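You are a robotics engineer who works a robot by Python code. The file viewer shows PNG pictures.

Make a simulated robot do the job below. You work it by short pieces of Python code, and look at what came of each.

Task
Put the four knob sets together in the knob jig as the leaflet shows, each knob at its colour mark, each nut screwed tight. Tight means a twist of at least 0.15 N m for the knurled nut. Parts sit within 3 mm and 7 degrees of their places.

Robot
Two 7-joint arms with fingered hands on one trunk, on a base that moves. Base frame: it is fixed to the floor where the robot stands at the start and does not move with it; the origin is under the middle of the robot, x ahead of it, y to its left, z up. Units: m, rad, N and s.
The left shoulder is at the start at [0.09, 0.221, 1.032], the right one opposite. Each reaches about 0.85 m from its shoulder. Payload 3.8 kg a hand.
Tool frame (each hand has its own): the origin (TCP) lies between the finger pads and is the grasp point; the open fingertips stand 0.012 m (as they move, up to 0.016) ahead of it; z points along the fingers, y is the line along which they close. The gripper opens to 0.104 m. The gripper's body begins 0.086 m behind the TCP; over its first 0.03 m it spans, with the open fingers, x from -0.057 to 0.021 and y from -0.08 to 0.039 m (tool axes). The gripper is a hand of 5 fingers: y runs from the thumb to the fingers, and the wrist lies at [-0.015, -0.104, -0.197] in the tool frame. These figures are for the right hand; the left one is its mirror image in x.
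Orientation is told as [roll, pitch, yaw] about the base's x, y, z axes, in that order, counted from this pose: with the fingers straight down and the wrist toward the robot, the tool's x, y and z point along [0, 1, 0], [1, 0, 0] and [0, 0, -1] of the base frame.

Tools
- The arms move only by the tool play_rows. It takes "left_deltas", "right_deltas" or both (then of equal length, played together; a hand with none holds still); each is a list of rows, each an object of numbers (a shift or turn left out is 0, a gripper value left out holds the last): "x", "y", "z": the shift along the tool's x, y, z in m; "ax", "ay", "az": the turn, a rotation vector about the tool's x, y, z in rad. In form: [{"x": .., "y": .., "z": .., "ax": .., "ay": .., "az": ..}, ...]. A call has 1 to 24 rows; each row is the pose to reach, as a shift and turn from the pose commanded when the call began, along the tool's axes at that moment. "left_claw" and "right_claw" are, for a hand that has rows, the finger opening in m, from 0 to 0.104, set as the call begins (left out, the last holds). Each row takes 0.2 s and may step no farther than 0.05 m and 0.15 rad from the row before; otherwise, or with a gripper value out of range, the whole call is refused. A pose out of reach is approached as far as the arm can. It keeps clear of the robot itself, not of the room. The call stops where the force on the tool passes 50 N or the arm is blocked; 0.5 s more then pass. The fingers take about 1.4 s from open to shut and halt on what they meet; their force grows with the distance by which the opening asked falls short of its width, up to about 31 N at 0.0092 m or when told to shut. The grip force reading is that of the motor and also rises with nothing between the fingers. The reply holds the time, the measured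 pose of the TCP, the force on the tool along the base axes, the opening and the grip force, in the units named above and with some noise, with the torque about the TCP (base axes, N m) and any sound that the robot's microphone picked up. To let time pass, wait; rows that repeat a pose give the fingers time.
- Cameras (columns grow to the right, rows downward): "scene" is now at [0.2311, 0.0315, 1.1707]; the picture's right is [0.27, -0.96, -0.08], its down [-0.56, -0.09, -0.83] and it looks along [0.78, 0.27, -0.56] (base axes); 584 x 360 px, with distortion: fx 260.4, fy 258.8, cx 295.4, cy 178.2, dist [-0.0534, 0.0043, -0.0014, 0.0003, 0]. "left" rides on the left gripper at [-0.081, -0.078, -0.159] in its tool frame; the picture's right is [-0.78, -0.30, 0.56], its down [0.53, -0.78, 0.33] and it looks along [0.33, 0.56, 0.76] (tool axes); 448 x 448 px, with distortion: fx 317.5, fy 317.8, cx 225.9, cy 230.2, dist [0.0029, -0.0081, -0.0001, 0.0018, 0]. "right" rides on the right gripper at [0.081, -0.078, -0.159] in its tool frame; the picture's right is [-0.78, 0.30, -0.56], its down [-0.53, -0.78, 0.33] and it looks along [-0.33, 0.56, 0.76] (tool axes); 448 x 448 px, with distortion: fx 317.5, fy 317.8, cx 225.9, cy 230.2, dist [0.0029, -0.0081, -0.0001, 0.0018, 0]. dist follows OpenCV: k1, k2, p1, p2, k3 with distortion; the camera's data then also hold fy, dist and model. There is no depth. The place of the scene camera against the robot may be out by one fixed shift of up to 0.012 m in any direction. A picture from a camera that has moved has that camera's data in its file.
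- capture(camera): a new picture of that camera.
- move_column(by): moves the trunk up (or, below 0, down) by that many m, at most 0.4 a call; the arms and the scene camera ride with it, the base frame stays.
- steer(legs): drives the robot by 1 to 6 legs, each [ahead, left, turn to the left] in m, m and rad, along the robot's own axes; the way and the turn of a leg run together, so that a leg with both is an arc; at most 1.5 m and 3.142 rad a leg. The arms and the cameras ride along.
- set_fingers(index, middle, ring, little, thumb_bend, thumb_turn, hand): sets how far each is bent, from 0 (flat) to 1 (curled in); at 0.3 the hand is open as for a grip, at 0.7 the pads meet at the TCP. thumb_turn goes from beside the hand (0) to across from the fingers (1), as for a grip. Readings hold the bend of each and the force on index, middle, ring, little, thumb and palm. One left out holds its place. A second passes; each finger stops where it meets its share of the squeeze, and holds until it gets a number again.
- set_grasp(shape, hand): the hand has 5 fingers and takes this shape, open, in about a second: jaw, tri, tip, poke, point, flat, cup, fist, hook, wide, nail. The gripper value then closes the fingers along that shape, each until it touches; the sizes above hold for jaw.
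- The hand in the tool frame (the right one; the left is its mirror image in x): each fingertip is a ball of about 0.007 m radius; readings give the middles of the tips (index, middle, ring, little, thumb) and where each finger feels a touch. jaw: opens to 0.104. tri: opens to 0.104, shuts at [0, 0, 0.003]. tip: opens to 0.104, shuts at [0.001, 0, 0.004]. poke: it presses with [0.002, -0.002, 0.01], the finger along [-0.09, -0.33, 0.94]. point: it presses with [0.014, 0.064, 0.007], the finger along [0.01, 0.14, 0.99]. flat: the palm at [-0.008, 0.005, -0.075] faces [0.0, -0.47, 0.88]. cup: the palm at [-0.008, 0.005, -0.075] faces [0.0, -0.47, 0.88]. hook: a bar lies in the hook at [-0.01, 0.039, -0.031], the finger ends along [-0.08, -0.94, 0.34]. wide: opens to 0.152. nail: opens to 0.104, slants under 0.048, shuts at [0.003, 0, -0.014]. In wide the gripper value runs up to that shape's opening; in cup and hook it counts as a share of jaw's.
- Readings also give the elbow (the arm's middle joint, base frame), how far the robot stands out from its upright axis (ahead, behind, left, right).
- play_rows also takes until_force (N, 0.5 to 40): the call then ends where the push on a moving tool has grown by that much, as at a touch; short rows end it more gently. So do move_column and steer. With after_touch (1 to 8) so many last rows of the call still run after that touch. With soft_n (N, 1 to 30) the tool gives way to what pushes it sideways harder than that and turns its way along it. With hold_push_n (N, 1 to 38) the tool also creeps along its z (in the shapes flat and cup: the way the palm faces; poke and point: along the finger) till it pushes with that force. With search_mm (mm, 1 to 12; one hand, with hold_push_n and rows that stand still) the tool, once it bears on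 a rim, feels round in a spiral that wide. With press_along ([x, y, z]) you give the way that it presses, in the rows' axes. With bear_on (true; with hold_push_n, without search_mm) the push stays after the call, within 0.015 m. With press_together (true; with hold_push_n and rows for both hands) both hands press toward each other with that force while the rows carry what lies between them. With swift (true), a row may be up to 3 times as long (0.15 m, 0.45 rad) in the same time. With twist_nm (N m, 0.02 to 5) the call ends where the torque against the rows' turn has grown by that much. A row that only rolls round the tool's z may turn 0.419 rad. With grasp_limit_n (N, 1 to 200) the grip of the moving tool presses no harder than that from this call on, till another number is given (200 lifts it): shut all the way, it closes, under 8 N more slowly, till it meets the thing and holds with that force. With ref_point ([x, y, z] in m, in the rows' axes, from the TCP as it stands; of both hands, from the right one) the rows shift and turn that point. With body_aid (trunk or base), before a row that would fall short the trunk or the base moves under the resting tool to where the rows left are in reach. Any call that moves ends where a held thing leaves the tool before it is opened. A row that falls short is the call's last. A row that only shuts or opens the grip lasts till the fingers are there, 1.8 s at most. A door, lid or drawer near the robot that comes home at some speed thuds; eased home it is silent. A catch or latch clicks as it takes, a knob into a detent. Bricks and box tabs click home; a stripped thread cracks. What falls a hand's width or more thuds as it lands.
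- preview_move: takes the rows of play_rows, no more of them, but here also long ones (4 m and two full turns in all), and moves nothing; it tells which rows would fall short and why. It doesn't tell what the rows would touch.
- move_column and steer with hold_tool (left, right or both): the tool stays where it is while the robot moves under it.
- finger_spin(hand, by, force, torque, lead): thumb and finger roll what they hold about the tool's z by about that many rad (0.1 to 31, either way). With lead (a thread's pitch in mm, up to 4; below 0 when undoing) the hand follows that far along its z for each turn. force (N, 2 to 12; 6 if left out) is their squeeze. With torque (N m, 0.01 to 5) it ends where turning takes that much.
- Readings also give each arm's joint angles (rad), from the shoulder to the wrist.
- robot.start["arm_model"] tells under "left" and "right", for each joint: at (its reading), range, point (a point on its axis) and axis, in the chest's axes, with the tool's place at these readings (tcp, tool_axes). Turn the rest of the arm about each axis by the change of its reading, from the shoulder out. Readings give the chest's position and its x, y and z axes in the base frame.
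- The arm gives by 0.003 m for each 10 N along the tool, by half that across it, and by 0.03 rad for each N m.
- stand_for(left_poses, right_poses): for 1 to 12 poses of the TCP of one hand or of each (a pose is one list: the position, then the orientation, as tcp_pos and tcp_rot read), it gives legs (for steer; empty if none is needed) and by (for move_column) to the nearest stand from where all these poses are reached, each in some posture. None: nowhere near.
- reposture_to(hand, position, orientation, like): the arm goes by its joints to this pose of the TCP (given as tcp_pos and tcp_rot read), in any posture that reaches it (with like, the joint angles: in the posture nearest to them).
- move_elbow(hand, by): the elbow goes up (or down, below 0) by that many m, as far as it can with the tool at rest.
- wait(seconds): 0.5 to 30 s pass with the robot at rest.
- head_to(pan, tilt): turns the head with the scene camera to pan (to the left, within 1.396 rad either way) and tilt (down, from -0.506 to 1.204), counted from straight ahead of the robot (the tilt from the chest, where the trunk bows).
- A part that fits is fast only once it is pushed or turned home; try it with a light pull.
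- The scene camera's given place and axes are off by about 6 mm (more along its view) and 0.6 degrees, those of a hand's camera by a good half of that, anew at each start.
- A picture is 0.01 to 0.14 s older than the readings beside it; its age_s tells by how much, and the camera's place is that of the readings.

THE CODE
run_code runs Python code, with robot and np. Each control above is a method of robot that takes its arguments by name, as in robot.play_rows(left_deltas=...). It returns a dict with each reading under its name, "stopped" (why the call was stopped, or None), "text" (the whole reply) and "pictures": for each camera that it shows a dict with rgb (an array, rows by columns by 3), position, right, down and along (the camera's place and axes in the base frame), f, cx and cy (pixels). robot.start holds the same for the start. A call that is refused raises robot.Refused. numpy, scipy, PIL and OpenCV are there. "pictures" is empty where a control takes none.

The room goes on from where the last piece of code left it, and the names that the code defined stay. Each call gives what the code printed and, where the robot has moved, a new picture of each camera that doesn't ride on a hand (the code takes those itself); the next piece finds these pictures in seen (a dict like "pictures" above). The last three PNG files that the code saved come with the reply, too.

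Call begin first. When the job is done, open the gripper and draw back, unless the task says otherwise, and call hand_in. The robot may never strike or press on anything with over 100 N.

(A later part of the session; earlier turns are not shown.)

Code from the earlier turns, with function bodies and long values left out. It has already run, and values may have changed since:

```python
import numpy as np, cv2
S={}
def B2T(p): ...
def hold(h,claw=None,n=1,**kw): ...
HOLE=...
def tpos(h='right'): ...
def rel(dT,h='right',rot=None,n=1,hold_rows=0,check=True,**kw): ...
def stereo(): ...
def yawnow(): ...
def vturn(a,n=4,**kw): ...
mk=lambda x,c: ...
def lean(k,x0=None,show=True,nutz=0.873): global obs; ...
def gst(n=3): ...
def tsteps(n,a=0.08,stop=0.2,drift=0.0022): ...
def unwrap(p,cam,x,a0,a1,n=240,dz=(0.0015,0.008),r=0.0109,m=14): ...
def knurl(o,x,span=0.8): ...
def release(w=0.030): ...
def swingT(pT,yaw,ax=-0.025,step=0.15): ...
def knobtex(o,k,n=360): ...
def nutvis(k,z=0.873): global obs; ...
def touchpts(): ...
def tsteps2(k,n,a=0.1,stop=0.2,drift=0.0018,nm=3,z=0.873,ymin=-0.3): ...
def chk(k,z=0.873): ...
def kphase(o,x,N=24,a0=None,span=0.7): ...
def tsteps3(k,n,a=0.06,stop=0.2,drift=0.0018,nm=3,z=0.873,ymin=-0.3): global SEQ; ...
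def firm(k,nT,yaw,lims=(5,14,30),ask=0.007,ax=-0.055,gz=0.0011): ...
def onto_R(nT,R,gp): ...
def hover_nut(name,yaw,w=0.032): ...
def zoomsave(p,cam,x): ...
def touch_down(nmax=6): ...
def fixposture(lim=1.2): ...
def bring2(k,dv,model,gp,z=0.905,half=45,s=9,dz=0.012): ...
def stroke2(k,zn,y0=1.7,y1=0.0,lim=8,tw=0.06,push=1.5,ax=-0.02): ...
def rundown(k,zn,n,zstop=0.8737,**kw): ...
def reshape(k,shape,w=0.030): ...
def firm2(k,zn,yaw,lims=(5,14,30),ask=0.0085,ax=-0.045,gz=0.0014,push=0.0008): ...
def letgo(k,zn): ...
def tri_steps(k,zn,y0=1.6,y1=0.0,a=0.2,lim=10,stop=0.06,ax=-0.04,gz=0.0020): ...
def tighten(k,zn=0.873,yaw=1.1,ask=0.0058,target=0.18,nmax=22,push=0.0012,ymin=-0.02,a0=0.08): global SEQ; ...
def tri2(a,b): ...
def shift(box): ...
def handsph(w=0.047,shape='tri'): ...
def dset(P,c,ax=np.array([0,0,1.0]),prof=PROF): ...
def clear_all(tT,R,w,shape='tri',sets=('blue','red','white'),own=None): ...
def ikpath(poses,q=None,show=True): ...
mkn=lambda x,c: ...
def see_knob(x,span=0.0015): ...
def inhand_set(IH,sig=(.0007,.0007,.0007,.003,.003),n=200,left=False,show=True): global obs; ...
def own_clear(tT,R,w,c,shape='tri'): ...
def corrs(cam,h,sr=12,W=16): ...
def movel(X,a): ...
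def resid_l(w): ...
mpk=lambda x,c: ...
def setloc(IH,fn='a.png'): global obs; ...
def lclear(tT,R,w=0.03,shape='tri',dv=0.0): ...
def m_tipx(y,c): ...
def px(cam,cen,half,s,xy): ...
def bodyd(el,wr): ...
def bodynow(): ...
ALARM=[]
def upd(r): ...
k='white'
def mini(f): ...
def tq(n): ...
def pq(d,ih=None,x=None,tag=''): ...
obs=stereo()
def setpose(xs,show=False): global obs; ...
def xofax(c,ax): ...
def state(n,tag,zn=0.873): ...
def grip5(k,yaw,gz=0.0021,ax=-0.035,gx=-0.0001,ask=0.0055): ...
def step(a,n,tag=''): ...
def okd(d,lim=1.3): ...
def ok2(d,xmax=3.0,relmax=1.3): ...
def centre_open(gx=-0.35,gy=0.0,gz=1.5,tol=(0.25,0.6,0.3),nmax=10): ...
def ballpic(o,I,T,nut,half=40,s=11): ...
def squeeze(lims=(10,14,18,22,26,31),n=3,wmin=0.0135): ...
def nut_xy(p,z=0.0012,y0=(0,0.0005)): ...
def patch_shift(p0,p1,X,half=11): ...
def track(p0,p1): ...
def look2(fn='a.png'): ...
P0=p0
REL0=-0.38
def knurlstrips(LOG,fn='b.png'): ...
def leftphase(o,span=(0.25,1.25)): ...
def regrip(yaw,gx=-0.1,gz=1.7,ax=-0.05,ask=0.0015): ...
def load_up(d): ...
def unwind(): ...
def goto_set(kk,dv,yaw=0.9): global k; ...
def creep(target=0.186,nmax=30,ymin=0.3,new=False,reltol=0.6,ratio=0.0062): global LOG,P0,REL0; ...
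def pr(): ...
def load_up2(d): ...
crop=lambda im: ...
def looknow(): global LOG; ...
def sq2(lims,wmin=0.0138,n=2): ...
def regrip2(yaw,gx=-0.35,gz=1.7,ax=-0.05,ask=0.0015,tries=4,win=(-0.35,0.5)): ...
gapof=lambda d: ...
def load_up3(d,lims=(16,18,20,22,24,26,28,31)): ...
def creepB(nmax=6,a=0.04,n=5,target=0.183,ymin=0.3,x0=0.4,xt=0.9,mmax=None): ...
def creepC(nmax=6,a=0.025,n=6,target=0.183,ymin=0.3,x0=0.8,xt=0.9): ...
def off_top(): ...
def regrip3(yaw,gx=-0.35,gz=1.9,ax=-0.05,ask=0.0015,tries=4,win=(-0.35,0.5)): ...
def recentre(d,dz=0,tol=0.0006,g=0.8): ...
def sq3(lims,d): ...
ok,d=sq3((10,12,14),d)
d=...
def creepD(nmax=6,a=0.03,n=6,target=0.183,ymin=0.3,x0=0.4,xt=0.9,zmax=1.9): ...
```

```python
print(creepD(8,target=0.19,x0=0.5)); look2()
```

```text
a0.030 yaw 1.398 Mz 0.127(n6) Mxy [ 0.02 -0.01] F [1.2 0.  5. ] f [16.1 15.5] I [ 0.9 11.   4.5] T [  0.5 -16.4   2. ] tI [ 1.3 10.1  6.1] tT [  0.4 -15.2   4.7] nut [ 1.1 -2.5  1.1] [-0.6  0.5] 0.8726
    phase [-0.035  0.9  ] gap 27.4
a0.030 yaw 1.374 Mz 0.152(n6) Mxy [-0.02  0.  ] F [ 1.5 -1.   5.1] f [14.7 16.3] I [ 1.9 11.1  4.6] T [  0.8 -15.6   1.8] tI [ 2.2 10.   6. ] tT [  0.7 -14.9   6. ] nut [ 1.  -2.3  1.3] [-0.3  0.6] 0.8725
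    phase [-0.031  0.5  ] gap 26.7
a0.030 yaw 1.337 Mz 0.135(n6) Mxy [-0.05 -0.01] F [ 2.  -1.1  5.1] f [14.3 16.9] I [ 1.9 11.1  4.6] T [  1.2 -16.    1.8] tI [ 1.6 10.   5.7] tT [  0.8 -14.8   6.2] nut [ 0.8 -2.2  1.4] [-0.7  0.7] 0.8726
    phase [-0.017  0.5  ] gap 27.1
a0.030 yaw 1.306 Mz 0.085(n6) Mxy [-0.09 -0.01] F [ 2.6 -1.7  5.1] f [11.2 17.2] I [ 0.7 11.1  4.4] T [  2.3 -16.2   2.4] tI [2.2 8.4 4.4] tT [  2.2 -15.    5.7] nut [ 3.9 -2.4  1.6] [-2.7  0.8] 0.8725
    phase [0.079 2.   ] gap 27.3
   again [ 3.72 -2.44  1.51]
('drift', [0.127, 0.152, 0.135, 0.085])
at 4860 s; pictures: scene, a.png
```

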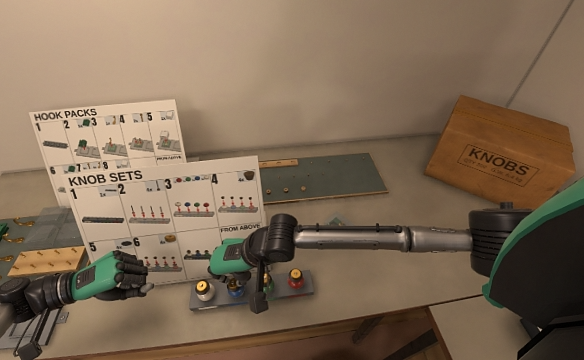

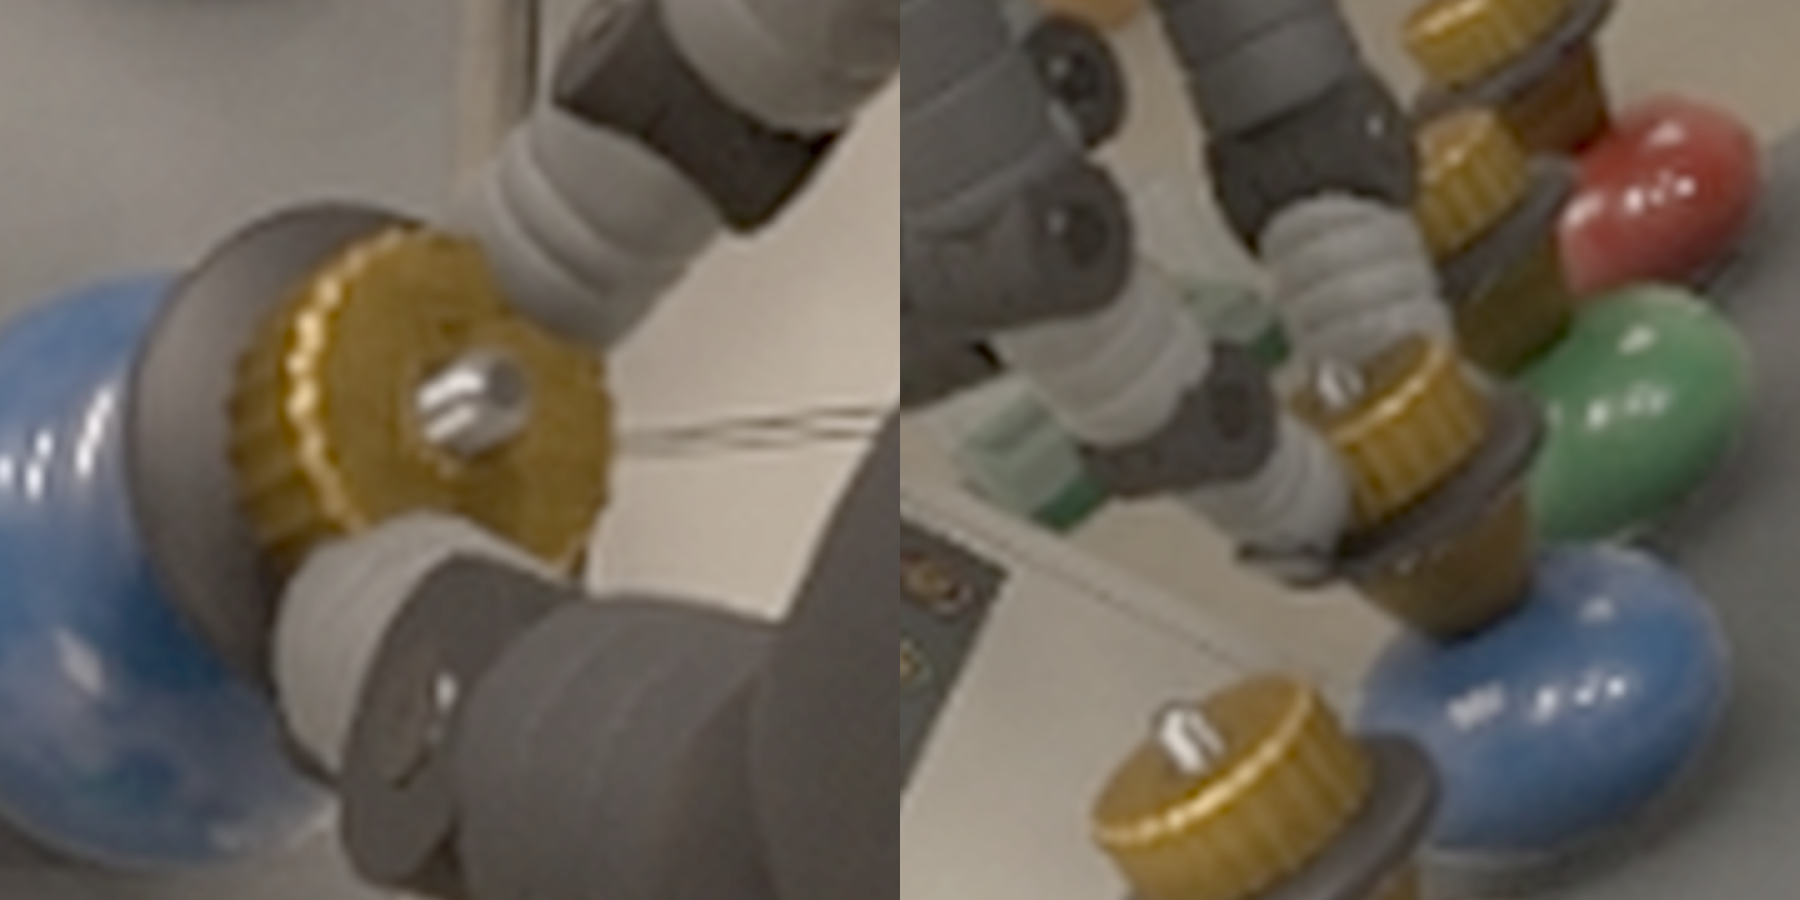

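```python
hold('right',None,n=1,grasp_limit_n=6); vturn(-0.05,n=2); d=state(2,'back')
rel([0,0,0.001],n=2); d=state(2,'up')
print(letgo(k,0.873))
out=setpose(np.r_[HOLE[k][:2],0.834,0,0],False)
```

```text
back yaw 1.349 Mz 0.030(n2) Mxy [-0.07  0.01] F [ 1.2 -1.3  5.1] f [ 4.7 12. ] I [ 1.  11.7  4.5] T [ -0.6 -16.5   1.8] tI [1.  8.2 4.1] tT [  1.2 -14.7   6.2] nut [ 3.7 -2.9  0.3] [-3.9  0.8] 0.8736
up yaw 1.349 Mz 0.025(n2) Mxy [-0.06  0.01] F [ 0.7 -0.2  3.1] f [5.4 8.2] I [ 1.3 12.3  4.6] T [ -0.6 -16.5   1.8] tI [1.1 7.4 4.7] tT [  0.8 -14.    5. ] nut [ 3.2 -2.2  1.6] [-3.3  0.7] 0.8725
yaw 1.349 M [0.015 0.03  0.005] F [0.1 0.1 0.1] w 0.0291 f 0.0 0.1 0.1 I [-0.2 22.6  4.5] T [  0.  -22.7   2.5] 
    nut in tool [-0.5 -2.3  1.1] off [ 0.  -0.2] 0.8728 0.115
(array([ 0.7268, -0.1655,  0.8728,  0.    ,  0.    ]), array([-0.0005, -0.0023,  0.0011]))
  axis [-0.02   0.001  1.   ] lean 1.1 nut-hole [ 0.  -0.1 51.7] in tool [-0.5 -2.2  1.2] sc 0.091
at 4869 s; pictures: scene
```

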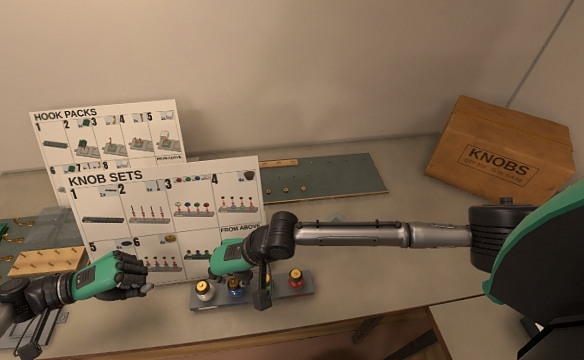

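```python
rel([0,0,0.003],n=2)
ok,d=regrip3(0.85,gz=1.4)
print(ok,bodynow())
if ok:
    d=recentre(d,dz=-0.0004)
    ok,d=sq3((11,14,17,20),d); print(ok, 'phase',np.round(leftphase(obs[1])[:2],3))
looknow()
```

```text
nut - wanted, tool mm [-0.1  0.4 -0.3] 4
open: nut in tool [-0.6   0.16  1.31] tries 0
5N yaw 0.857 Mz 0.010(n2) Mxy [ 0.01 -0.02] F [0.4 0.3 0.3] f [5.1 4.6] I [-0.3 14.   4.4] T [ -0.1 -17.8   3.6] tI [0.1 9.  3.8] tT [  0.2 -13.5   3.2] nut [-0.2 -1.6  0.8] [-1.  -1.2] 0.8731
   mean nut [-0.22 -1.58  0.82]
8N yaw 0.857 Mz 0.000(n2) Mxy [-0.  0.] F [0.1 0.2 0.2] f [4.  3.6] I [-0.2 14.3  3.8] T [ -0.1 -18.1   2.7] tI [-0.4  9.6  4. ] tT [  0.  -12.2   2.5] nut [-0.4 -1.4  1. ] [-0.8 -1.2] 0.8731
   w 0.0173 gap 32.4
False 0.27889226784361276
look yaw 0.857 Mz -0.010(n1) Mxy [ 0.02 -0.02] F [0.3 0.  0. ] f [3.9 3.6] I [-0.2 14.3  3.8] T [ -0.1 -18.1   2.7] tI [ 0.3 10.   4.7] tT [ -0.6 -11.6   3. ] nut [-0.4 -1.4  1. ] [-0.8 -1.2] 0.873
at 4886 s; pictures: scene, a.png
```

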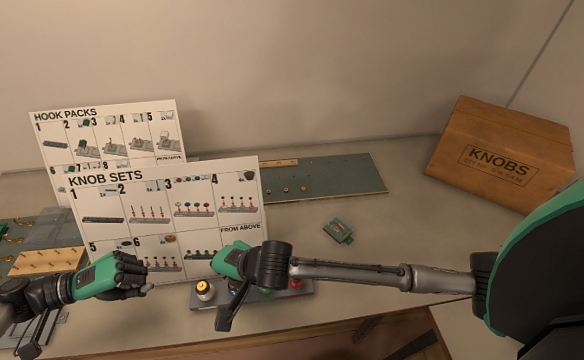

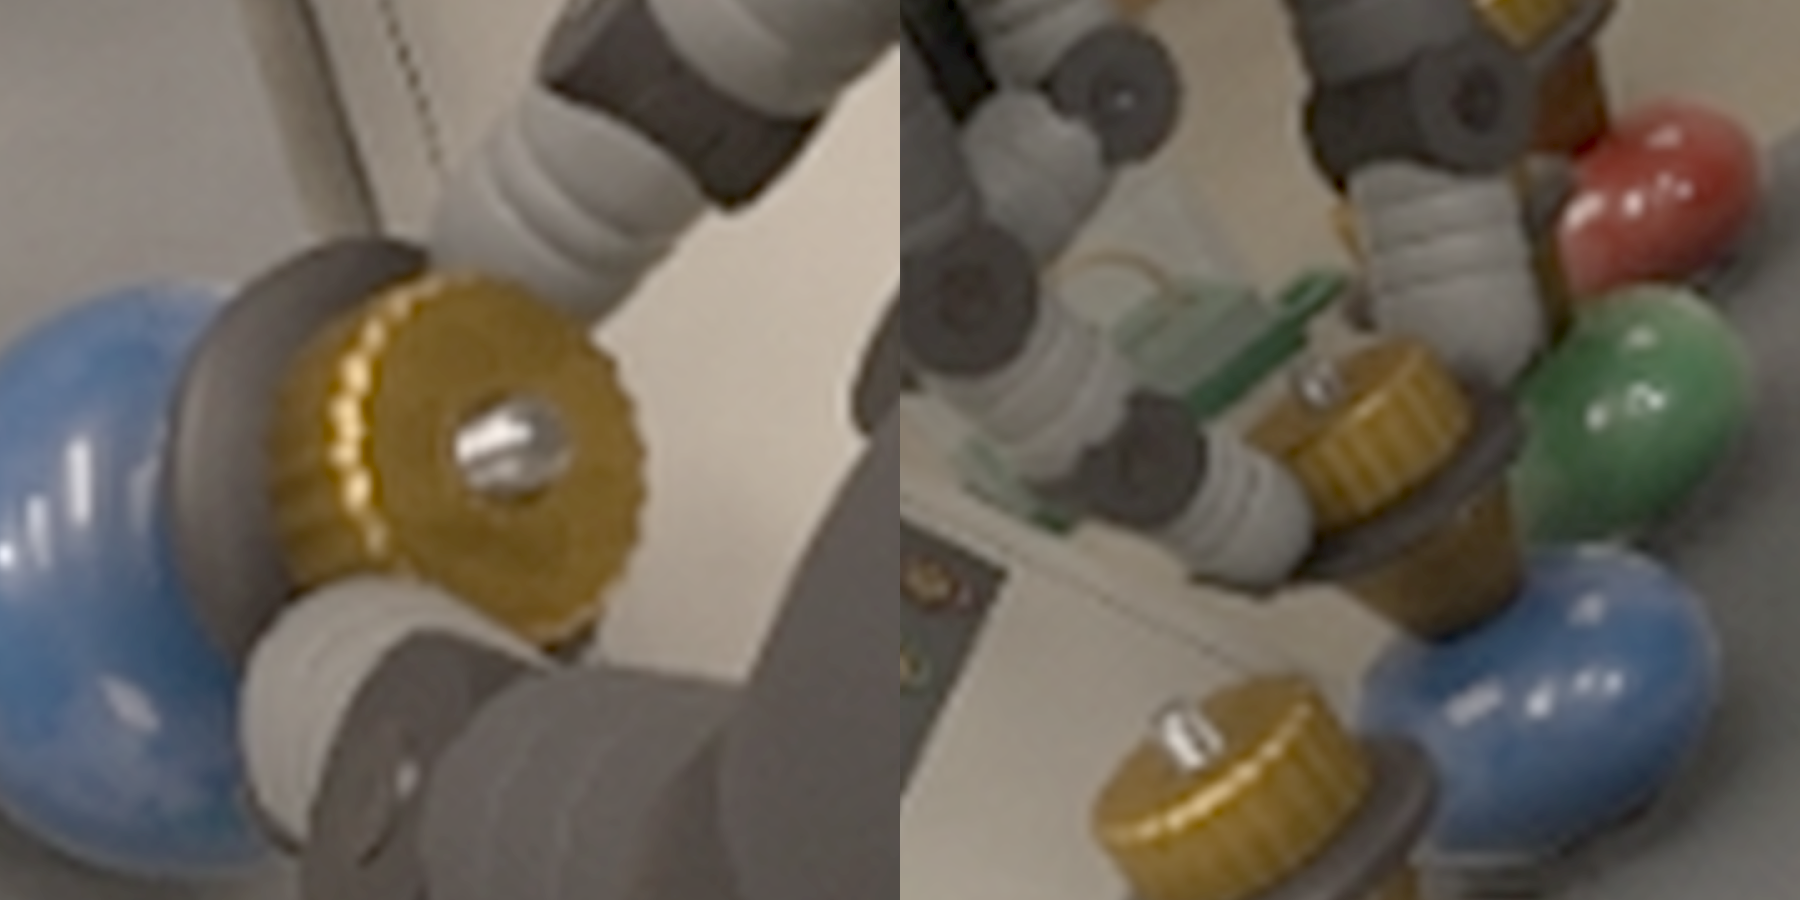

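```python
def sq3(lims,d,x0=0.1):
    for lim in lims:
        hold('right',None,n=1,grasp_limit_n=lim); d=state(2,'%dN'%lim); print('   gap %.1f w %.4f'%(gapof(d),d['w']))
        if not (abs(d['ih'][0]-x0)<0.9 and d['sc']>0.06) or gapof(d)<26.5: return False,d
        d=recentre(d,tol=0.001)
    return True,d
d=recentre(d,dz=-0.0003)
ok,d=sq3((11,14,17,20),d); print(ok, 'phase',np.round(leftphase(obs[1])[:2],3))
```

```text
centre yaw 0.857 Mz 0.015(n2) Mxy [-0.02  0.  ] F [ 0.1 -0.3  0.3] f [3.8 3.8] I [-0.2 14.3  3.8] T [ -0.1 -18.1   2.7] tI [-0.1 10.2  3.9] tT [  0.1 -11.8   2.9] nut [-0.1 -1.7 -0. ] [-1.  -0.3] 0.8738
11N yaw 0.857 Mz 0.000(n2) Mxy [ 0.01 -0.02] F [0.  0.1 0.2] f [4.6 4.6] I [-0.2 14.3  3.8] T [  0.9 -18.2   3. ] tI [-0.5 10.4  3.8] tT [  0.4 -12.4   3. ] nut [-0.6 -1.4  0.8] [-0.4 -0.3] 0.8728
   gap 32.5 w 0.0184
14N yaw 0.857 Mz 0.025(n2) Mxy [0.02 0.  ] F [0.  0.1 0.6] f [5.8 5.4] I [ 0.2 15.2  4.8] T [  1.2 -18.2   3.6] tI [-1.2 10.2  3.9] tT [ -0.4 -12.    2.8] nut [-0.8 -1.3  0.9] [-0.2 -0.4] 0.8729
   gap 33.4 w 0.0161
False phase [0.054 0.9  ]
at 4893 s; pictures: scene
```

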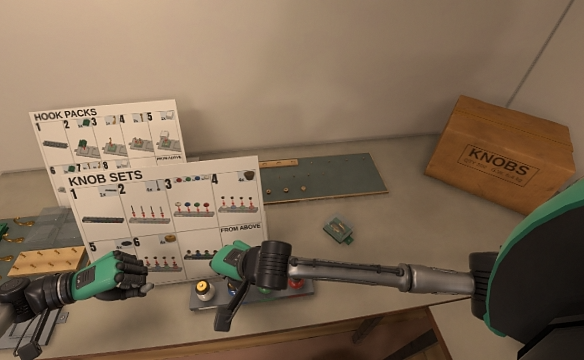

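```python
print(S['right_finger_force'], S['text'][-300:])
print(letgo(k,0.873))
ok,d=regrip3(0.85,gx=0.0,gz=1.4,win=(-0.3,0.5))
print(S['right_finger_force'])
if gapof(d)>26.5 and abs(d['ih'][0]-0.1)<0.6:
    d=recentre(d,dz=-0.0003)
    ok,d=sq3((11,14,17,20),d); print(ok, S['right_finger_force'],'phase',np.round(leftphase(obs[1])[:2],3))
```

```text
6.1 avel left (down, up): [-0.419, 0.037]
robot x, y, heading: [0.4214, -0.159, 0.533]
stands out: [0.486, 0.381, 0.439, 0.438]
chest position: [0.4018, -0.1716, 1.3488]
chest axes: [[0.8637, 0.504, -0.0047], [-0.504, 0.8637, -0.0001], [0.004, 0.0024, 1.0]]
head pan, tilt: [-0.45, 0.798]
stops so far: 1
yaw 0.857 M [-0.02 -0.01  0.02] F [ 0.2 -0.1 -0. ] w 0.0318 f 0.0 0.0 0.0 I [ 0.1 22.8  4.3] T [  0.4 -22.8   3.2] 
    nut in tool [-0.7 -0.6  0.8] off [0.2 0.2] 0.8729 0.126
(array([ 0.727 , -0.1651,  0.8729,  0.    ,  0.    ]), array([-0.0007, -0.0006,  0.0008]))
nut - wanted, tool mm [-0.2  0.3  0.2] 5
open: nut in tool [-0.22 -0.23  1.19] tries 4
5N yaw 0.849 Mz -0.020(n2) Mxy [-0.02  0.02] F [-0.  -0.2  0.6] f [4. 4.] I [ 1.4 15.2  3.7] T [  0.2 -17.2   3.5] tI [0.  9.9 3.8] tT [  0.2 -12.    4.1] nut [-0.1 -0.9  1.2] [-0.2 -0.7] 0.8729
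   mean nut [-0.09 -0.86  1.27]
8N yaw 0.847 Mz 0.025(n2) Mxy [-0.01 -0.01] F [0.1 0.3 0.4] f [8.1 8. ] I [-0.1 15.1  3.9] T [  0.6 -17.    3.3] tI [0.3 9.8 4. ] tT [  0.8 -12.    2.8] nut [ 0.2 -0.4  1.1] [-0.2 -0.1] 0.873
   w 0.0166 gap 32.1
7.7
centre yaw 0.847 Mz 0.005(n2) Mxy [0.02 0.02] F [0.1 0.  0.5] f [8.1 8. ] I [-0.1 15.1  3.9] T [  0.6 -17.    3.3] tI [ 0.2 10.   4.1] tT [  1.2 -12.    3.2] nut [ 0.1 -0.4  1.1] [-0.1 -0.1] 0.873
11N yaw 0.846 Mz 0.000(n2) Mxy [-0. -0.] F [-0.   0.2  0.5] f [7.4 7.4] I [ 0.4 15.3  3.6] T [  0.1 -16.7   3.4] tI [ 0.3 11.4  4. ] tT [  0.1 -11.5   3.4] nut [-0.1 -0.3  1.1] [-0.  -0.1] 0.873
   gap 32.0 w 0.0166
14N yaw 0.849 Mz 0.025(n2) Mxy [ 0.   -0.01] F [0.1 0.5 0.2] f [6.4 6. ] I [ 0.8 14.7  4.1] T [ -0.4 -17.7   2.6] tI [-0.1 10.1  3.9] tT [  0.2 -12.    3.2] nut [-0.4 -0.8  1.2] [ 0.1 -0.7] 0.8728
   gap 32.4 w 0.0165
17N yaw 0.852 Mz 0.025(n2) Mxy [ 0.01 -0.01] F [-0.1  0.4  0.8] f [7.6 7.2] I [-0.3 15.5  5.2] T [  1.  -17.    2.9] tI [-1.  11.4  3.6] tT [  0.1 -11.2   2.8] nut [-0.1 -0.2  1.2] [ 0.4 -0.2] 0.873
   gap 32.5 w 0.0155
20N yaw 0.852 Mz 0.010(n2) Mxy [0. 0.] F [-0.2  0.3  0.4] f [8.9 8.6] I [-0.3 14.8  3.6] T [  1.  -17.    2.9] tI [-0.6 11.2  4.4] tT [  0.2 -11.6   3.4] nut [-0.5 -0.1  1. ] [ 0.8 -0.3] 0.873
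   gap 31.8 w 0.0168
True 9.3 phase [0.067 0.2  ]
at 4928 s; pictures: scene
```

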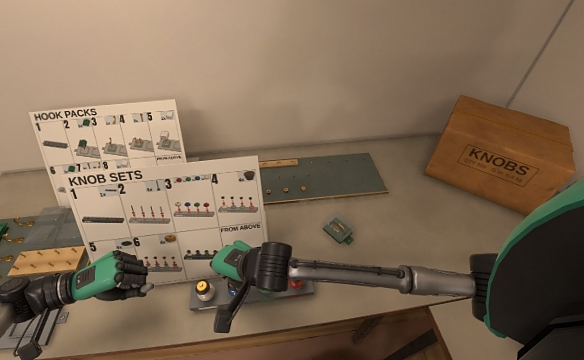

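```python
LOG=[(k,yawnow(),d,obs)]
ok,d=sq3((26,31,40),d,x0=-0.1); print(ok, S['right_finger_force'])
```

```text
26N yaw 0.848 Mz -0.005(n2) Mxy [ 0.03 -0.02] F [-0.2  0.3  0. ] f [10.4 10.6] I [ 1.  14.1  4. ] T [  0.  -17.1   2.9] tI [ 0.2 10.2  4. ] tT [ -0.  -11.1   3.2] nut [-0.7 -0.2  1. ] [ 0.6 -0.5] 0.873
   gap 31.2 w 0.0166
31N yaw 0.848 Mz -0.010(n2) Mxy [-0.02  0.  ] F [-0.4  0.2  0.2] f [13.  12.6] I [ 0.8 13.8  4.3] T [  1.3 -16.    2.8] tI [-0.2 10.8  3.8] tT [  0.3 -10.6   3.3] nut [-0.8 -0.2  0.8] [ 0.7 -0.5] 0.8731
   gap 29.8 w 0.0163
40N yaw 0.848 Mz 0.010(n2) Mxy [-0.02 -0.02] F [ 0.4  0.3 -0. ] f [13.2 12.6] I [ 0.8 13.8  4.3] T [  1.3 -16.    2.8] tI [-0.4 10.9  4.3] tT [  0.2 -11.4   3.6] nut [-0.8 -0.2  0.9] [ 0.7 -0.6] 0.8731
   gap 29.8 w 0.0163
True 14.3
at 4934 s; pictures: scene
```

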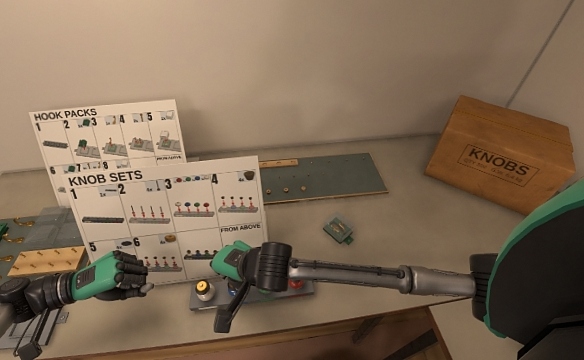

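```python
import io, contextlib
def quiet(f,*a,**kw):
    b=io.StringIO()
    with contextlib.redirect_stdout(b): r=f(*a,**kw)
    return r,b.getvalue()
def safe_let():
    hold('right',None,n=1,grasp_limit_n=6)
    F=tq(1)['F'][2]
    if F>9: return off_top()
    if F>2.5: rel([0,0,0.001],n=2)
    quiet(letgo,k,0.873)
    out,_=quiet(setpose,np.r_[HOLE[k][:2],0.834,0,0],False)
    lean=np.degrees(np.arccos(out[1][2])); off=np.linalg.norm(out[2][:2]-HOLE[k][:2])*1000
    print('   let go: lean %.1f off %.1f'%(lean,off))
    assert lean<4.5 and off<2.5 and not ALARM
def trial(yaw,gx=-0.2,gz=1.4,ax=-0.05,lims=(11,14,17,20,24),win=(-0.35,0.5)):
    if tpos()[2]<0.8765: rel([0,0,0.002],n=2)
    (ok,d),txt=quiet(regrip3,yaw,gx=gx,gz=gz,ax=ax,win=win)
    line=['yaw %.2f'%yawnow(),'nut',np.round(d['ih'],1),'8N f %.0f gap %.1f'%(min(d['f']),gapof(d))]
    res='A'
    if gapof(d)<26.5: res='B'
    elif not (win[0]-0.3<d['ih'][0]<win[1]+0.3): res='off'
    else:
        d,_=quiet(recentre,d,dz=-0.0003)
        for lim in lims:
            hold('right',None,n=1,grasp_limit_n=lim); d,_=quiet(state,2,''); line.append('| %d: f %.0f g %.1f x %.1f z %.1f Fz %.1f'%(lim,min(d['f']),gapof(d),d['ih'][0],d['ih'][2],d['F'][2]))
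            if gapof(d)<26.5: res='B'; break
            if abs(d['ih'][0]-0.1)>0.95: res='off'; break
            if min(d['f'])<0.62*lim: res='capped'; break
            d,_=quiet(recentre,d,tol=0.001)
    print(res,*line,'phase',np.round(leftphase(obs[1])[0],3))
    return res,d
safe_let()
for y in (1.1,1.3,1.52):
    res,d=trial(y)
    if res=='A': break
    safe_let()
```

```text
let go: lean 1.3 off 0.3
A yaw 1.10 nut [-0.4  0.4  1.9] 8N f 7 gap 30.8 | 11: f 10 g 30.4 x -0.6 z 1.4 Fz 0.4 | 14: f 13 g 30.4 x -0.5 z 1.5 Fz 0.3 | 17: f 15 g 30.4 x -0.2 z 1.5 Fz 0.2 | 20: f 18 g 29.1 x 0.1 z 1.3 Fz 0.4 | 24: f 22 g 29.2 x 0.2 z 1.3 Fz 0.3 phase 0.081
at 4969 s; pictures: scene
```

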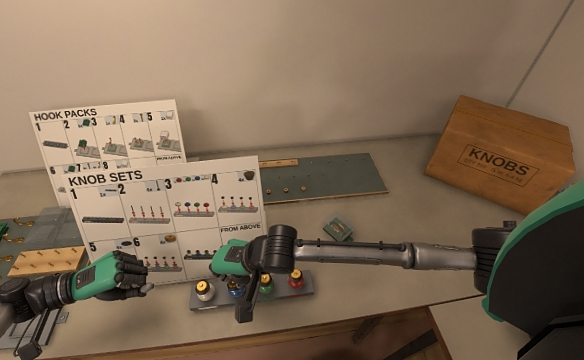

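```python
d=recentre(d,dz=-0.0006); LOG=[(k,yawnow(),d,obs)]
ok=True
for i in range(8):
    d=step(0.04,4); print('    phase',np.round(leftphase(obs[1])[:2],3),'gap %.1f'%gapof(d))
    if abs(d['ih'][0]-0.1)>1.0 or gapof(d)<26.5: ok=False; break
    if d['m']>0.04: break
if ok: ok,d=sq3((27,31),d)
print(ok)
```

```text
centre yaw 1.098 Mz 0.025(n2) Mxy [-0.02  0.02] F [-0.2 -0.7  0.7] f [23.4 24.6] I [ 0.8 14.9  4.3] T [  0.4 -14.1   3.8] tI [ 0.5 11.   2.8] tT [ 1.1 -9.9  3.4] nut [-0.3  0.3  1.5] [ 0.2 -0.1] 0.8727
a0.040 yaw 1.059 Mz 0.020(n4) Mxy [-0.01 -0.  ] F [-0.5 -0.5  0.7] f [23.6 24.6] I [ 0.8 14.9  4.3] T [ -0.5 -14.5   3. ] tI [ 0.5 10.9  2.8] tT [-0.2 -9.7  3. ] nut [-0.2  0.9  1.5] [0.6 0.1] 0.8727
    phase [0.052 0.   ] gap 29.4
a0.040 yaw 1.021 Mz 0.080(n4) Mxy [-0.    0.01] F [-0.1 -0.8  1.7] f [22.7 24.3] I [ 0.8 14.9  4.3] T [  1.7 -14.7   3.1] tI [-0.1 10.7  2.7] tT [ 1.  -9.8  3. ] nut [0.  0.3 1.5] [ 0.2 -0.2] 0.8728
    phase [0.012 0.3  ] gap 29.6
27N yaw 1.021 Mz 0.030(n2) Mxy [-0.03  0.02] F [-0.2 -0.7  1.5] f [24.8 26.2] I [ 0.7 15.6  4.4] T [  1.1 -14.2   2.3] tI [-0.8 10.5  2.4] tT [ 0.8 -9.9  3. ] nut [-0.3  0.5  1.6] [ 0.4 -0.2] 0.8727
   gap 29.8 w 0.0148
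31N yaw 1.021 Mz 0.050(n2) Mxy [-0.04  0.02] F [-0.8 -0.6  1.2] f [28.  29.3] I [ 1.4 14.8  3.8] T [ -0.1 -13.7   2.9] tI [-0.1 10.8  3.1] tT [ 0.6 -9.8  3.4] nut [-0.7  0.9  1.6] [ 0.9 -0.1] 0.8727
   gap 28.5 w 0.0142
True
at 4981 s; pictures: scene
```

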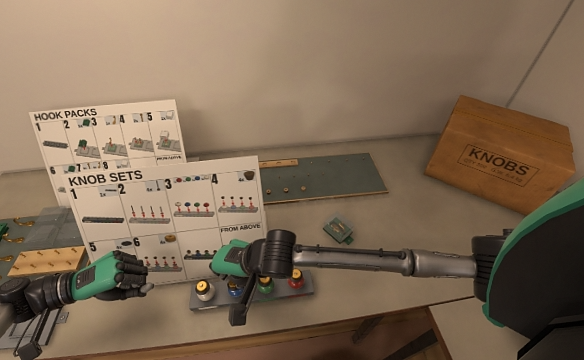

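```python
res=creep(new=True,target=0.186,nmax=8,ymin=0.3,reltol=0.6,ratio=0.0064)
print(res); print([ (round(l[1],3),round(float(l[2]['m']),3),round(float(leftphase(l[3][1])[0]),3)) for l in LOG]); d=state(2,'end'); look2()
```

```text
start yaw 1.021 Mz 0.043(n3) Mxy [-0.02  0.02] F [-0.7 -0.5  1.3] f [28.  29.2] I [ 1.4 14.8  3.8] T [ -0.1 -13.7   2.9] tI [-0.5 10.8  2.9] tT [ -0.1 -10.1   3.3] nut [-0.7  0.9  1.6] [ 0.9 -0.1] 0.8727
   rel0 -0.45
yaw 0.960 Mz 0.072 F [-0.6 -0.9  2.7] f [28.6 30.3] nut [-0.49  0.52] dI [ 0.17 -0.02] dT [-0.12 -0.05] rel -0.51 tz [4.3 3.2] 
yaw 0.902 Mz 0.125 F [ 0.2 -1.4  2.6] f [29.8 32.3] nut [0.19 0.64] dI [0.25 0.07] dT [0.8  0.22] rel -0.34 tz [4.  3.1] 
yaw 0.859 Mz 0.120 F [-0.2 -0.7  1.1] f [29.5 30.7] nut [0.03 0.59] dI [0.25 0.05] dT [0.44 0.11] rel -0.32 tz [4.  2.9] 
yaw 0.819 Mz 0.133 F [-1.2 -1.1  2.7] f [29.9 32.4] nut [0.35 1.04] dI [0.13 0.01] dT [ 1.37 -0.01] rel -0.40 tz [3.7 2.7] 
yaw 0.784 Mz 0.094 F [-0.5 -0.9  2.7] f [29.6 30.8] nut [-0.23  0.84] dI [0.01 0.03] dT [ 0.66 -0.02] rel -0.57 tz [4.  2.9] 
yaw 0.722 Mz 0.095 F [-1.  -0.   2.5] f [30.2 31. ] nut [-0.57  0.63] dI [0.17 0.07] dT [-0.56  0.08] rel -0.38 tz [4.1 2.6] 
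yaw 0.661 Mz 0.145 F [-0.2 -0.1  0.8] f [29.6 29.8] nut [-0.05  0.74] dI [0.11 0.03] dT [ 0.62 -0.1 ] rel -0.41 tz [3.  3.1] 
yaw 0.621 Mz 0.124 F [ 0.1 -0.6  2.5] f [29.9 30.4] nut [-0.03  1.42] dI [0.13 0.04] dT [ 0.62 -0.19] rel -0.41 tz [2.9 2.6] 
('n', np.float64(0.12375))
[(1.021, 0.043, 0.033), (0.96, 0.072, 0.025), (0.902, 0.125, -0.059), (0.859, 0.12, -0.104), (0.819, 0.133, 0.065), (0.784, 0.094, 0.073), (0.722, 0.095, 0.094), (0.661, 0.145, -0.019), (0.621, 0.124, -0.022)]
end yaw 0.621 Mz 0.145(n2) Mxy [-0.02 -0.01] F [ 0.2 -0.5  2.7] f [30.  30.2] I [ 0.2 15.2  3.7] T [  1.2 -14.3   3.1] tI [ 0.2 11.6  3. ] tT [ 1.4 -9.9  2.5] nut [-0.7  0.8  1.1] [ 0.5 -0.3] 0.8726
at 5019 s; pictures: scene, a.png
```

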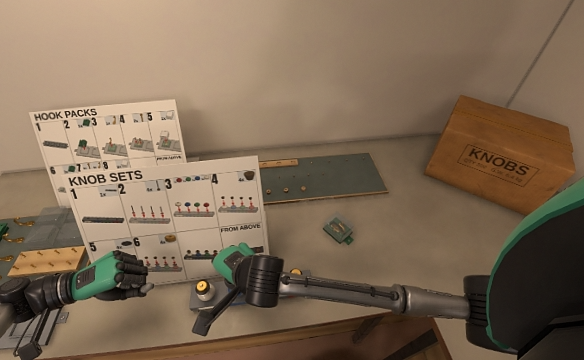

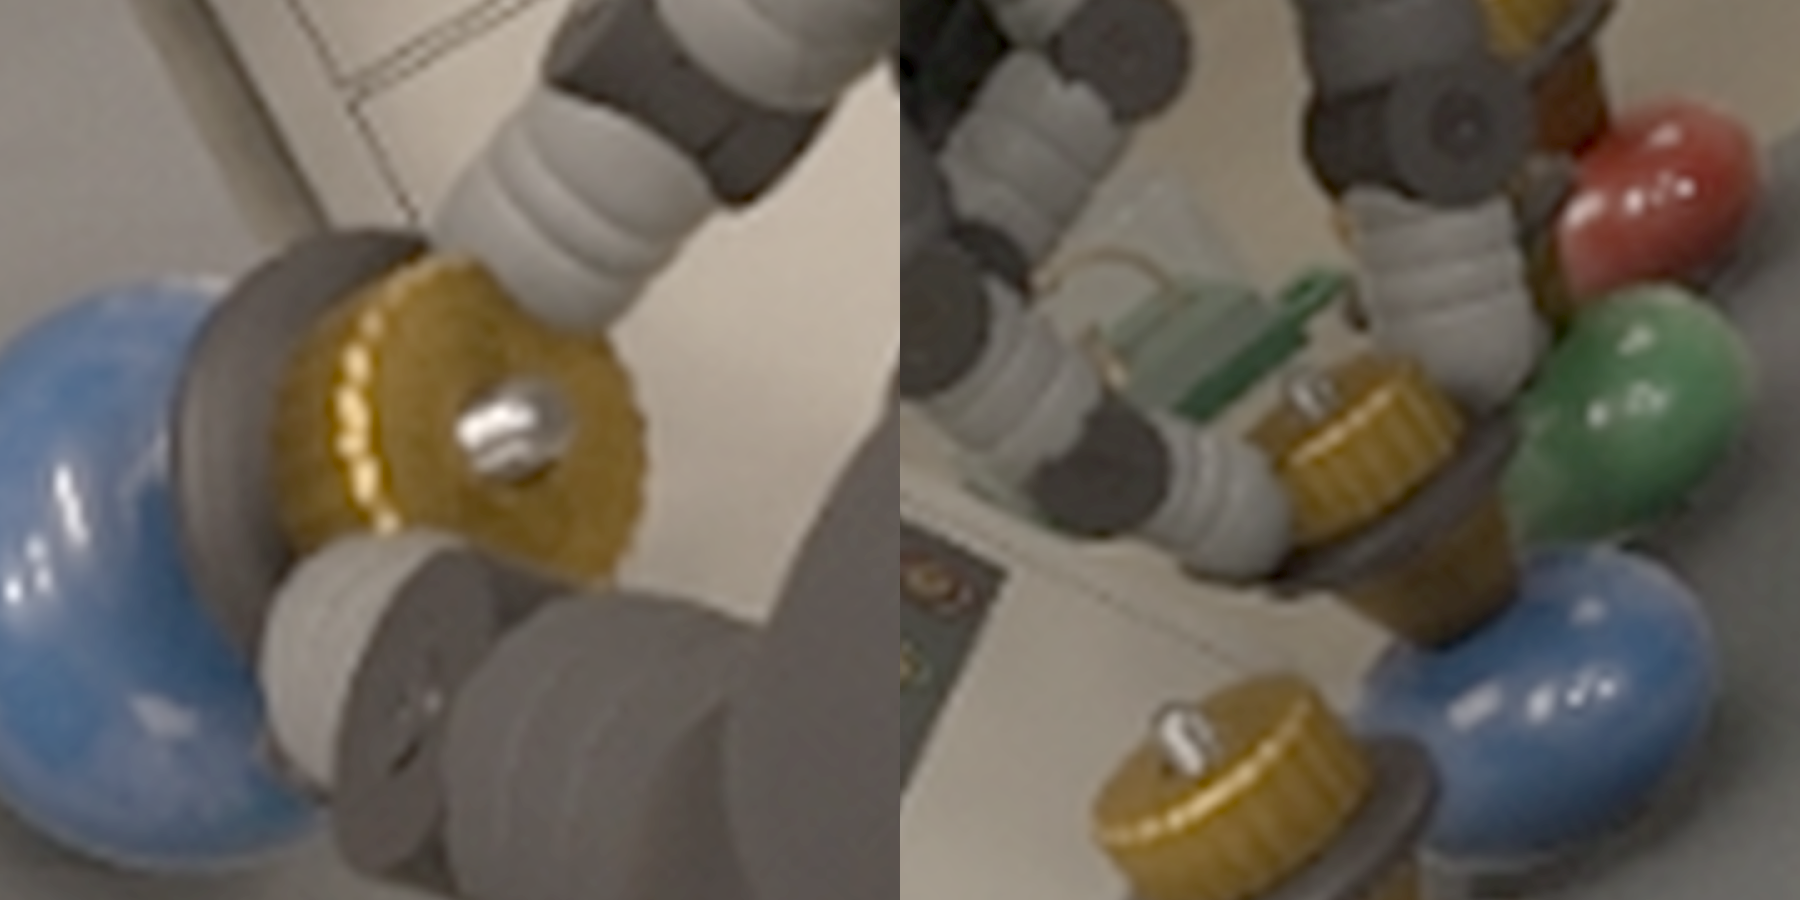

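```python
print(bodynow(),S['right_elbow'],S['right_joint angles'])
res=creep(target=0.186,nmax=8,ymin=0.25,reltol=0.6,ratio=0.0064)
print(res,bodynow(),S['right_elbow'],S['right_joint angles'])
```

```text
0.2517229511794895 [0.6509, -0.4196, 1.0872] [0.122, 0.508, -0.935, 1.944, -0.079, -1.058, 0.787]
yaw 0.585 Mz 0.129 F [-1.2 -0.7  1. ] f [29.1 30.5] nut [-0.13  0.15] dI [ 0.09 -0.12] dT [ 0.54 -0.33] rel -0.44 tz [3.3 3. ] 
yaw 0.542 Mz 0.140 F [-0.5 -0.2  0.8] f [29.4 30.1] nut [-0.11  0.64] dI [ 0.06 -0.05] dT [ 0.5  -0.34] rel -0.39 tz [3.  3.1] 
yaw 0.501 Mz 0.136 F [-0.2 -0.2  0.7] f [29.6 30.2] nut [-0.15  0.85] dI [ 0.08 -0.04] dT [ 0.26 -0.39] rel -0.32 tz [3.1 3.3] 
yaw 0.462 Mz 0.156 F [-0.9 -0.1  0.7] f [29.6 30.5] nut [-0.08  0.8 ] dI [ 0.07 -0.06] dT [ 0.32 -0.46] rel -0.27 tz [3.1 3.3] 
yaw 0.437 Mz 0.148 F [-1.1 -0.3  0.8] f [29.5 30.6] nut [-0.16  0.19] dI [-0.19 -0.03] dT [ 0.63 -0.26] rel -0.38 tz [3.1 2.9] 
yaw 0.400 Mz 0.118 F [-0.9  0.1  2.5] f [30.2 30.9] nut [-0.63  0.8 ] dI [-0.01  0.01] dT [-0.22 -0.33] rel -0.51 tz [3.  3.3] 
yaw 0.340 Mz 0.165 F [-1.4  0.6  1. ] f [30.4 31.3] nut [0.12 0.87] dI [-0.02 -0.06] dT [ 0.53 -0.54] rel -0.14 tz [3.  2.8] 
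yaw 0.316 Mz 0.169 F [-2.4 -0.1  0.7] f [29.8 31.7] nut [-0.56  0.44] dI [-0.01 -0.08] dT [-0.35 -0.41] rel -0.38 tz [2.9 3.3] 
('n', np.float64(0.16875)) 0.22354400618083883 [0.6173, -0.3962, 1.0704] [0.052, 0.365, -0.894, 1.909, -0.302, -1.243, 1.002]
at 5059 s; pictures: scene
```

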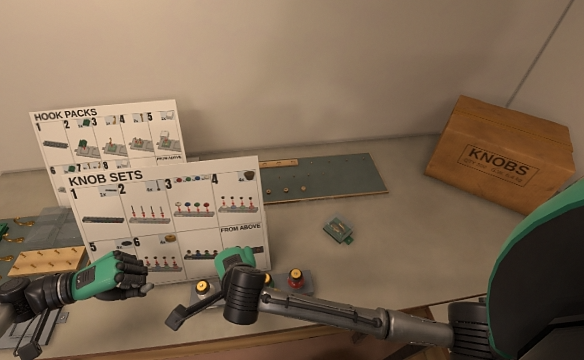

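```python
def creepE(target=0.183,nmax=10,ymin=0.05,bmin=0.198,reltol=0.6,a=0.03,n=8,nav=4):
    d=LOG[-1][2]; f0=min(d['f'])
    for i in range(nmax):
        if yawnow()-a<ymin or bodynow()<bmin: return 'range',[round(float(l[2]['m']),3) for l in LOG[-nav:]]
        Fl=d['F'][:2]
        if np.linalg.norm(Fl)>1.8:
            mv=B2T(np.r_[Fl,0])[:2]*0.00016; rel([mv[0],mv[1],0],n=1)
        r=vturn(a,n=2); d=tq(n); m=d['m']; ob_=stereo(); nn,fi,ft=track(P0,ob_[0][0]); rel_=nn[0]-(fi[0]+ft[0])/2
        d['x']=np.r_[HOLE[k][:2],0.873,0,0]; LOG.append((k,yawnow(),d,ob_))
        print('yaw %.3f Mz %.3f'%(yawnow(),m),'F',np.round(d['F'],1),'f',np.round(d['f'],1),'nut',np.round(nn,2),'dI',np.round(fi,2),'dT',np.round(ft,2),'rel %.2f'%rel_,'tz',np.round(d['tp'][:,2],1),'gap %.1f body %.3f'%(gapof(d),bodynow()),r['stopped'] or '')
        if abs(rel_-REL0)>reltol or abs(nn[0])>2.5 or min(d['fl'])<0.8*f0 or r['stopped'] or ALARM or gapof(d)<26.5: return 'drift',m
        last=[l[2]['m'] for l in LOG[-nav:]]
        if len(last)==nav and np.mean(last)>=target: return 'tight',np.mean(last)
    return 'n',m
print(B2T(np.array([1.0,0,0])))
print(creepE(nmax=9))
```

```text
[ 0.9748 -0.2231  0.    ]
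yaw 0.293 Mz 0.193 F [-0.2  1.3  0.8] f [31.5 30.7] nut [-0.29  0.68] dI [-0. -0.] dT [ 0.37 -0.51] rel -0.47 tz [3.  2.8] gap 30.0 body 0.219 
yaw 0.261 Mz 0.195 F [-0.1 -0.1  1.3] f [31.1 31.2] nut [-0.54  0.63] dI [ 0.02 -0.03] dT [ 0.04 -0.48] rel -0.57 tz [3.  2.9] gap 31.0 body 0.216 
yaw 0.233 Mz 0.204 F [-0.1  0.2  1.2] f [31.3 31.2] nut [-0.3  0.4] dI [ 0.34 -0.05] dT [-0.07 -0.38] rel -0.44 tz [3.6 3. ] gap 29.6 body 0.213 
('tight', np.float64(0.19))
at 5074 s; pictures: scene
```

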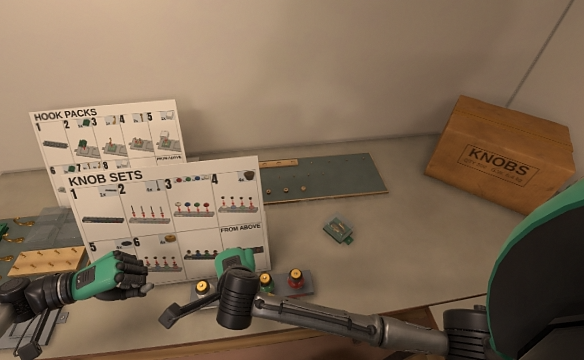

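```python
ys=np.array([l[1] for l in LOG[2:]]); ms=np.array([l[2]['m'] for l in LOG[2:]]); c=np.polyfit(ys,ms,1); print('fit',c,np.polyval(c,ys[-1]))
print([round(float(leftphase(l[3][1])[0]),3) for l in LOG[-8:]])
print(unwind())
out=setpose(np.r_[HOLE[k][:2],0.834,0,0],True); print(ALARM)
```

```text
fit [-0.1177  0.2074] 0.17994282688850288
[0.092, 0.043, 0.029, 0.002, -0.004, -0.042, -0.037, -0.04]
  unwind yaw 0.267 Mz 0.168
  unwind yaw 0.298 Mz 0.172
  unwind yaw 0.332 Mz 0.165
  unwind yaw 0.368 Mz 0.152
  unwind yaw 0.396 Mz 0.103
  unwind yaw 0.435 Mz 0.068
yaw 0.432 M [ 0.02  -0.005  0.01 ] F [-0.1 -0.3  0. ] w 0.0303 f 0.0 0.0 0.0 I [-0.1 21.9  3.9] T [  0.2 -22.9   3.3] 
    nut in tool [-0.3  0.7  0.9] off [ 0.4 -0. ] 0.8727 0.138
(array([ 0.7272, -0.1653,  0.8727,  0.    ,  0.    ]), array([-0.0003,  0.0007,  0.0009]))
  axis [-0.008  0.012  1.   ] lean 0.8 nut-hole [ 0.3  0.  51.9] in tool [-0.3  0.6  0.8] sc 0.104
[]
at 5095 s; pictures: scene, a.png
```

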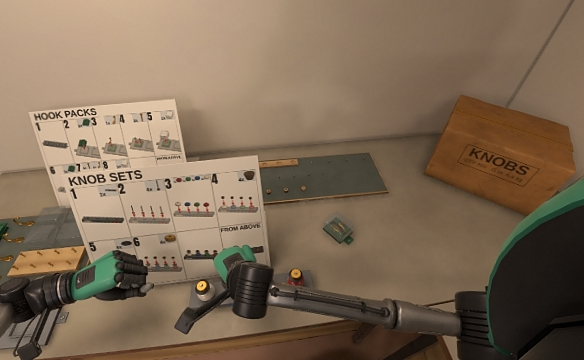

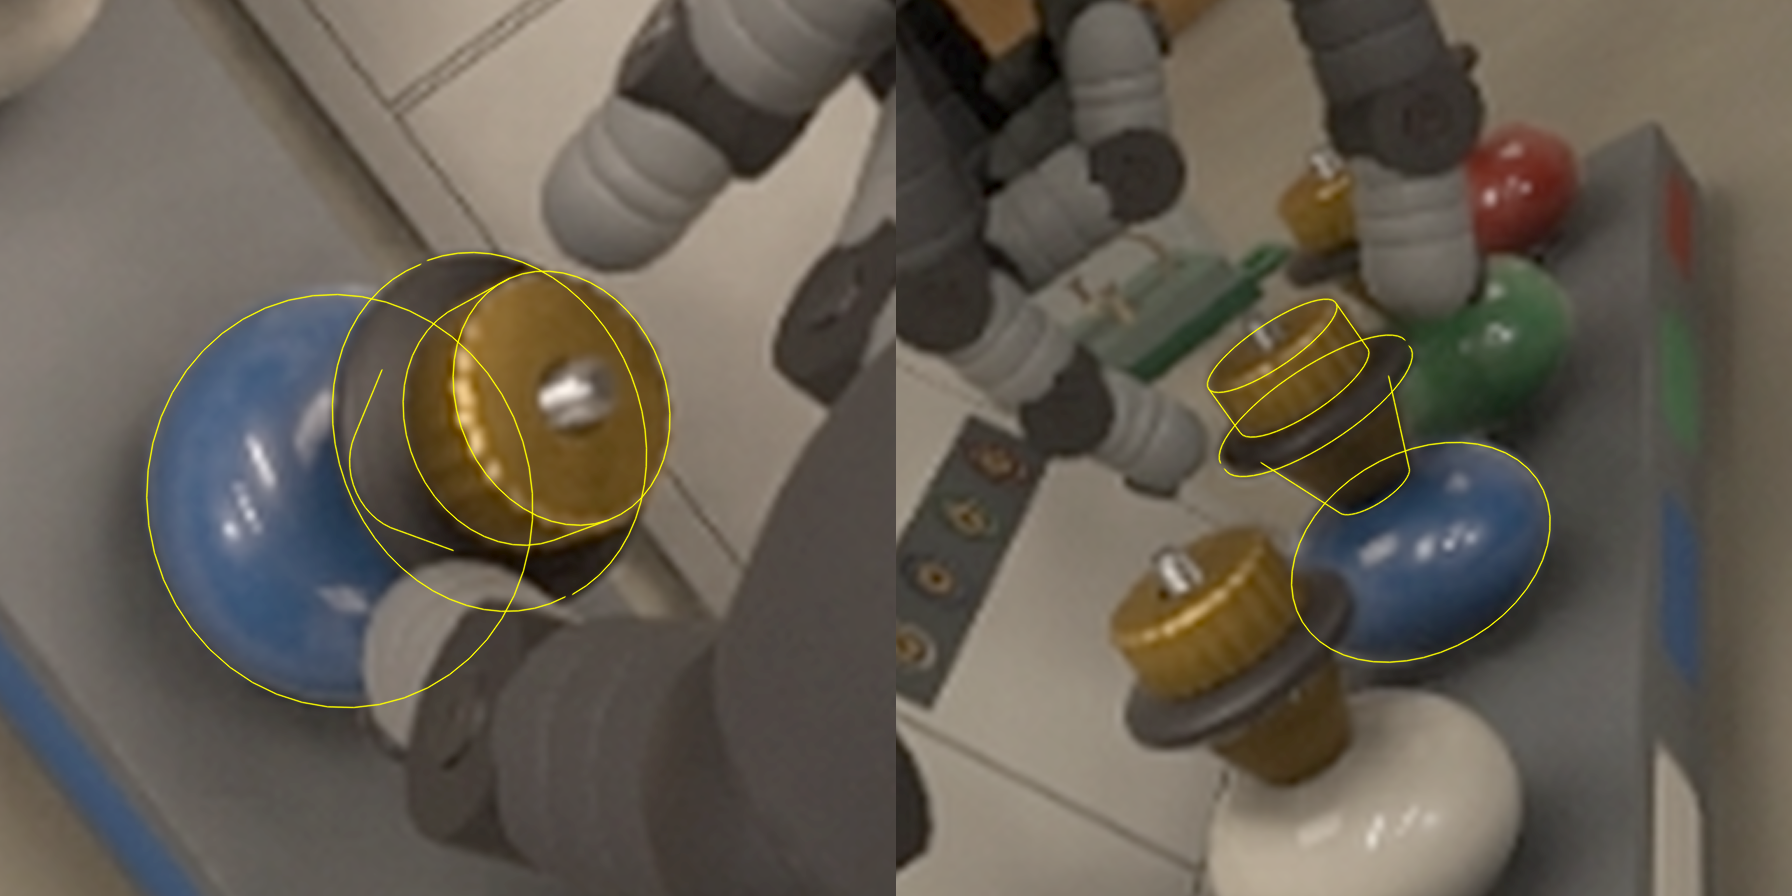

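```python
goto_set('green',-0.055)
out=setpose(np.r_[HOLE[k][:2],0.834,0,0],True)
o=stereo(); PH=[leftphase(stereo()[1])[:2] for _ in range(3)]; print(np.round(PH,3))
```

```text
[0.199, 0.873, -0.89, 2.18, 0.374, -0.967, 0.508] 0.3082142230742348
  axis [-0.003 -0.004  1.   ] lean 0.3 nut-hole [-0.2  0.6 52.1] in tool [ 0.4 -1.1 52. ] sc 0.110
[[ 0.084 -0.4  ]
 [ 0.082 -0.4  ]
 [ 0.078 -0.4  ]]
at 5102 s; pictures: scene, a.png
```

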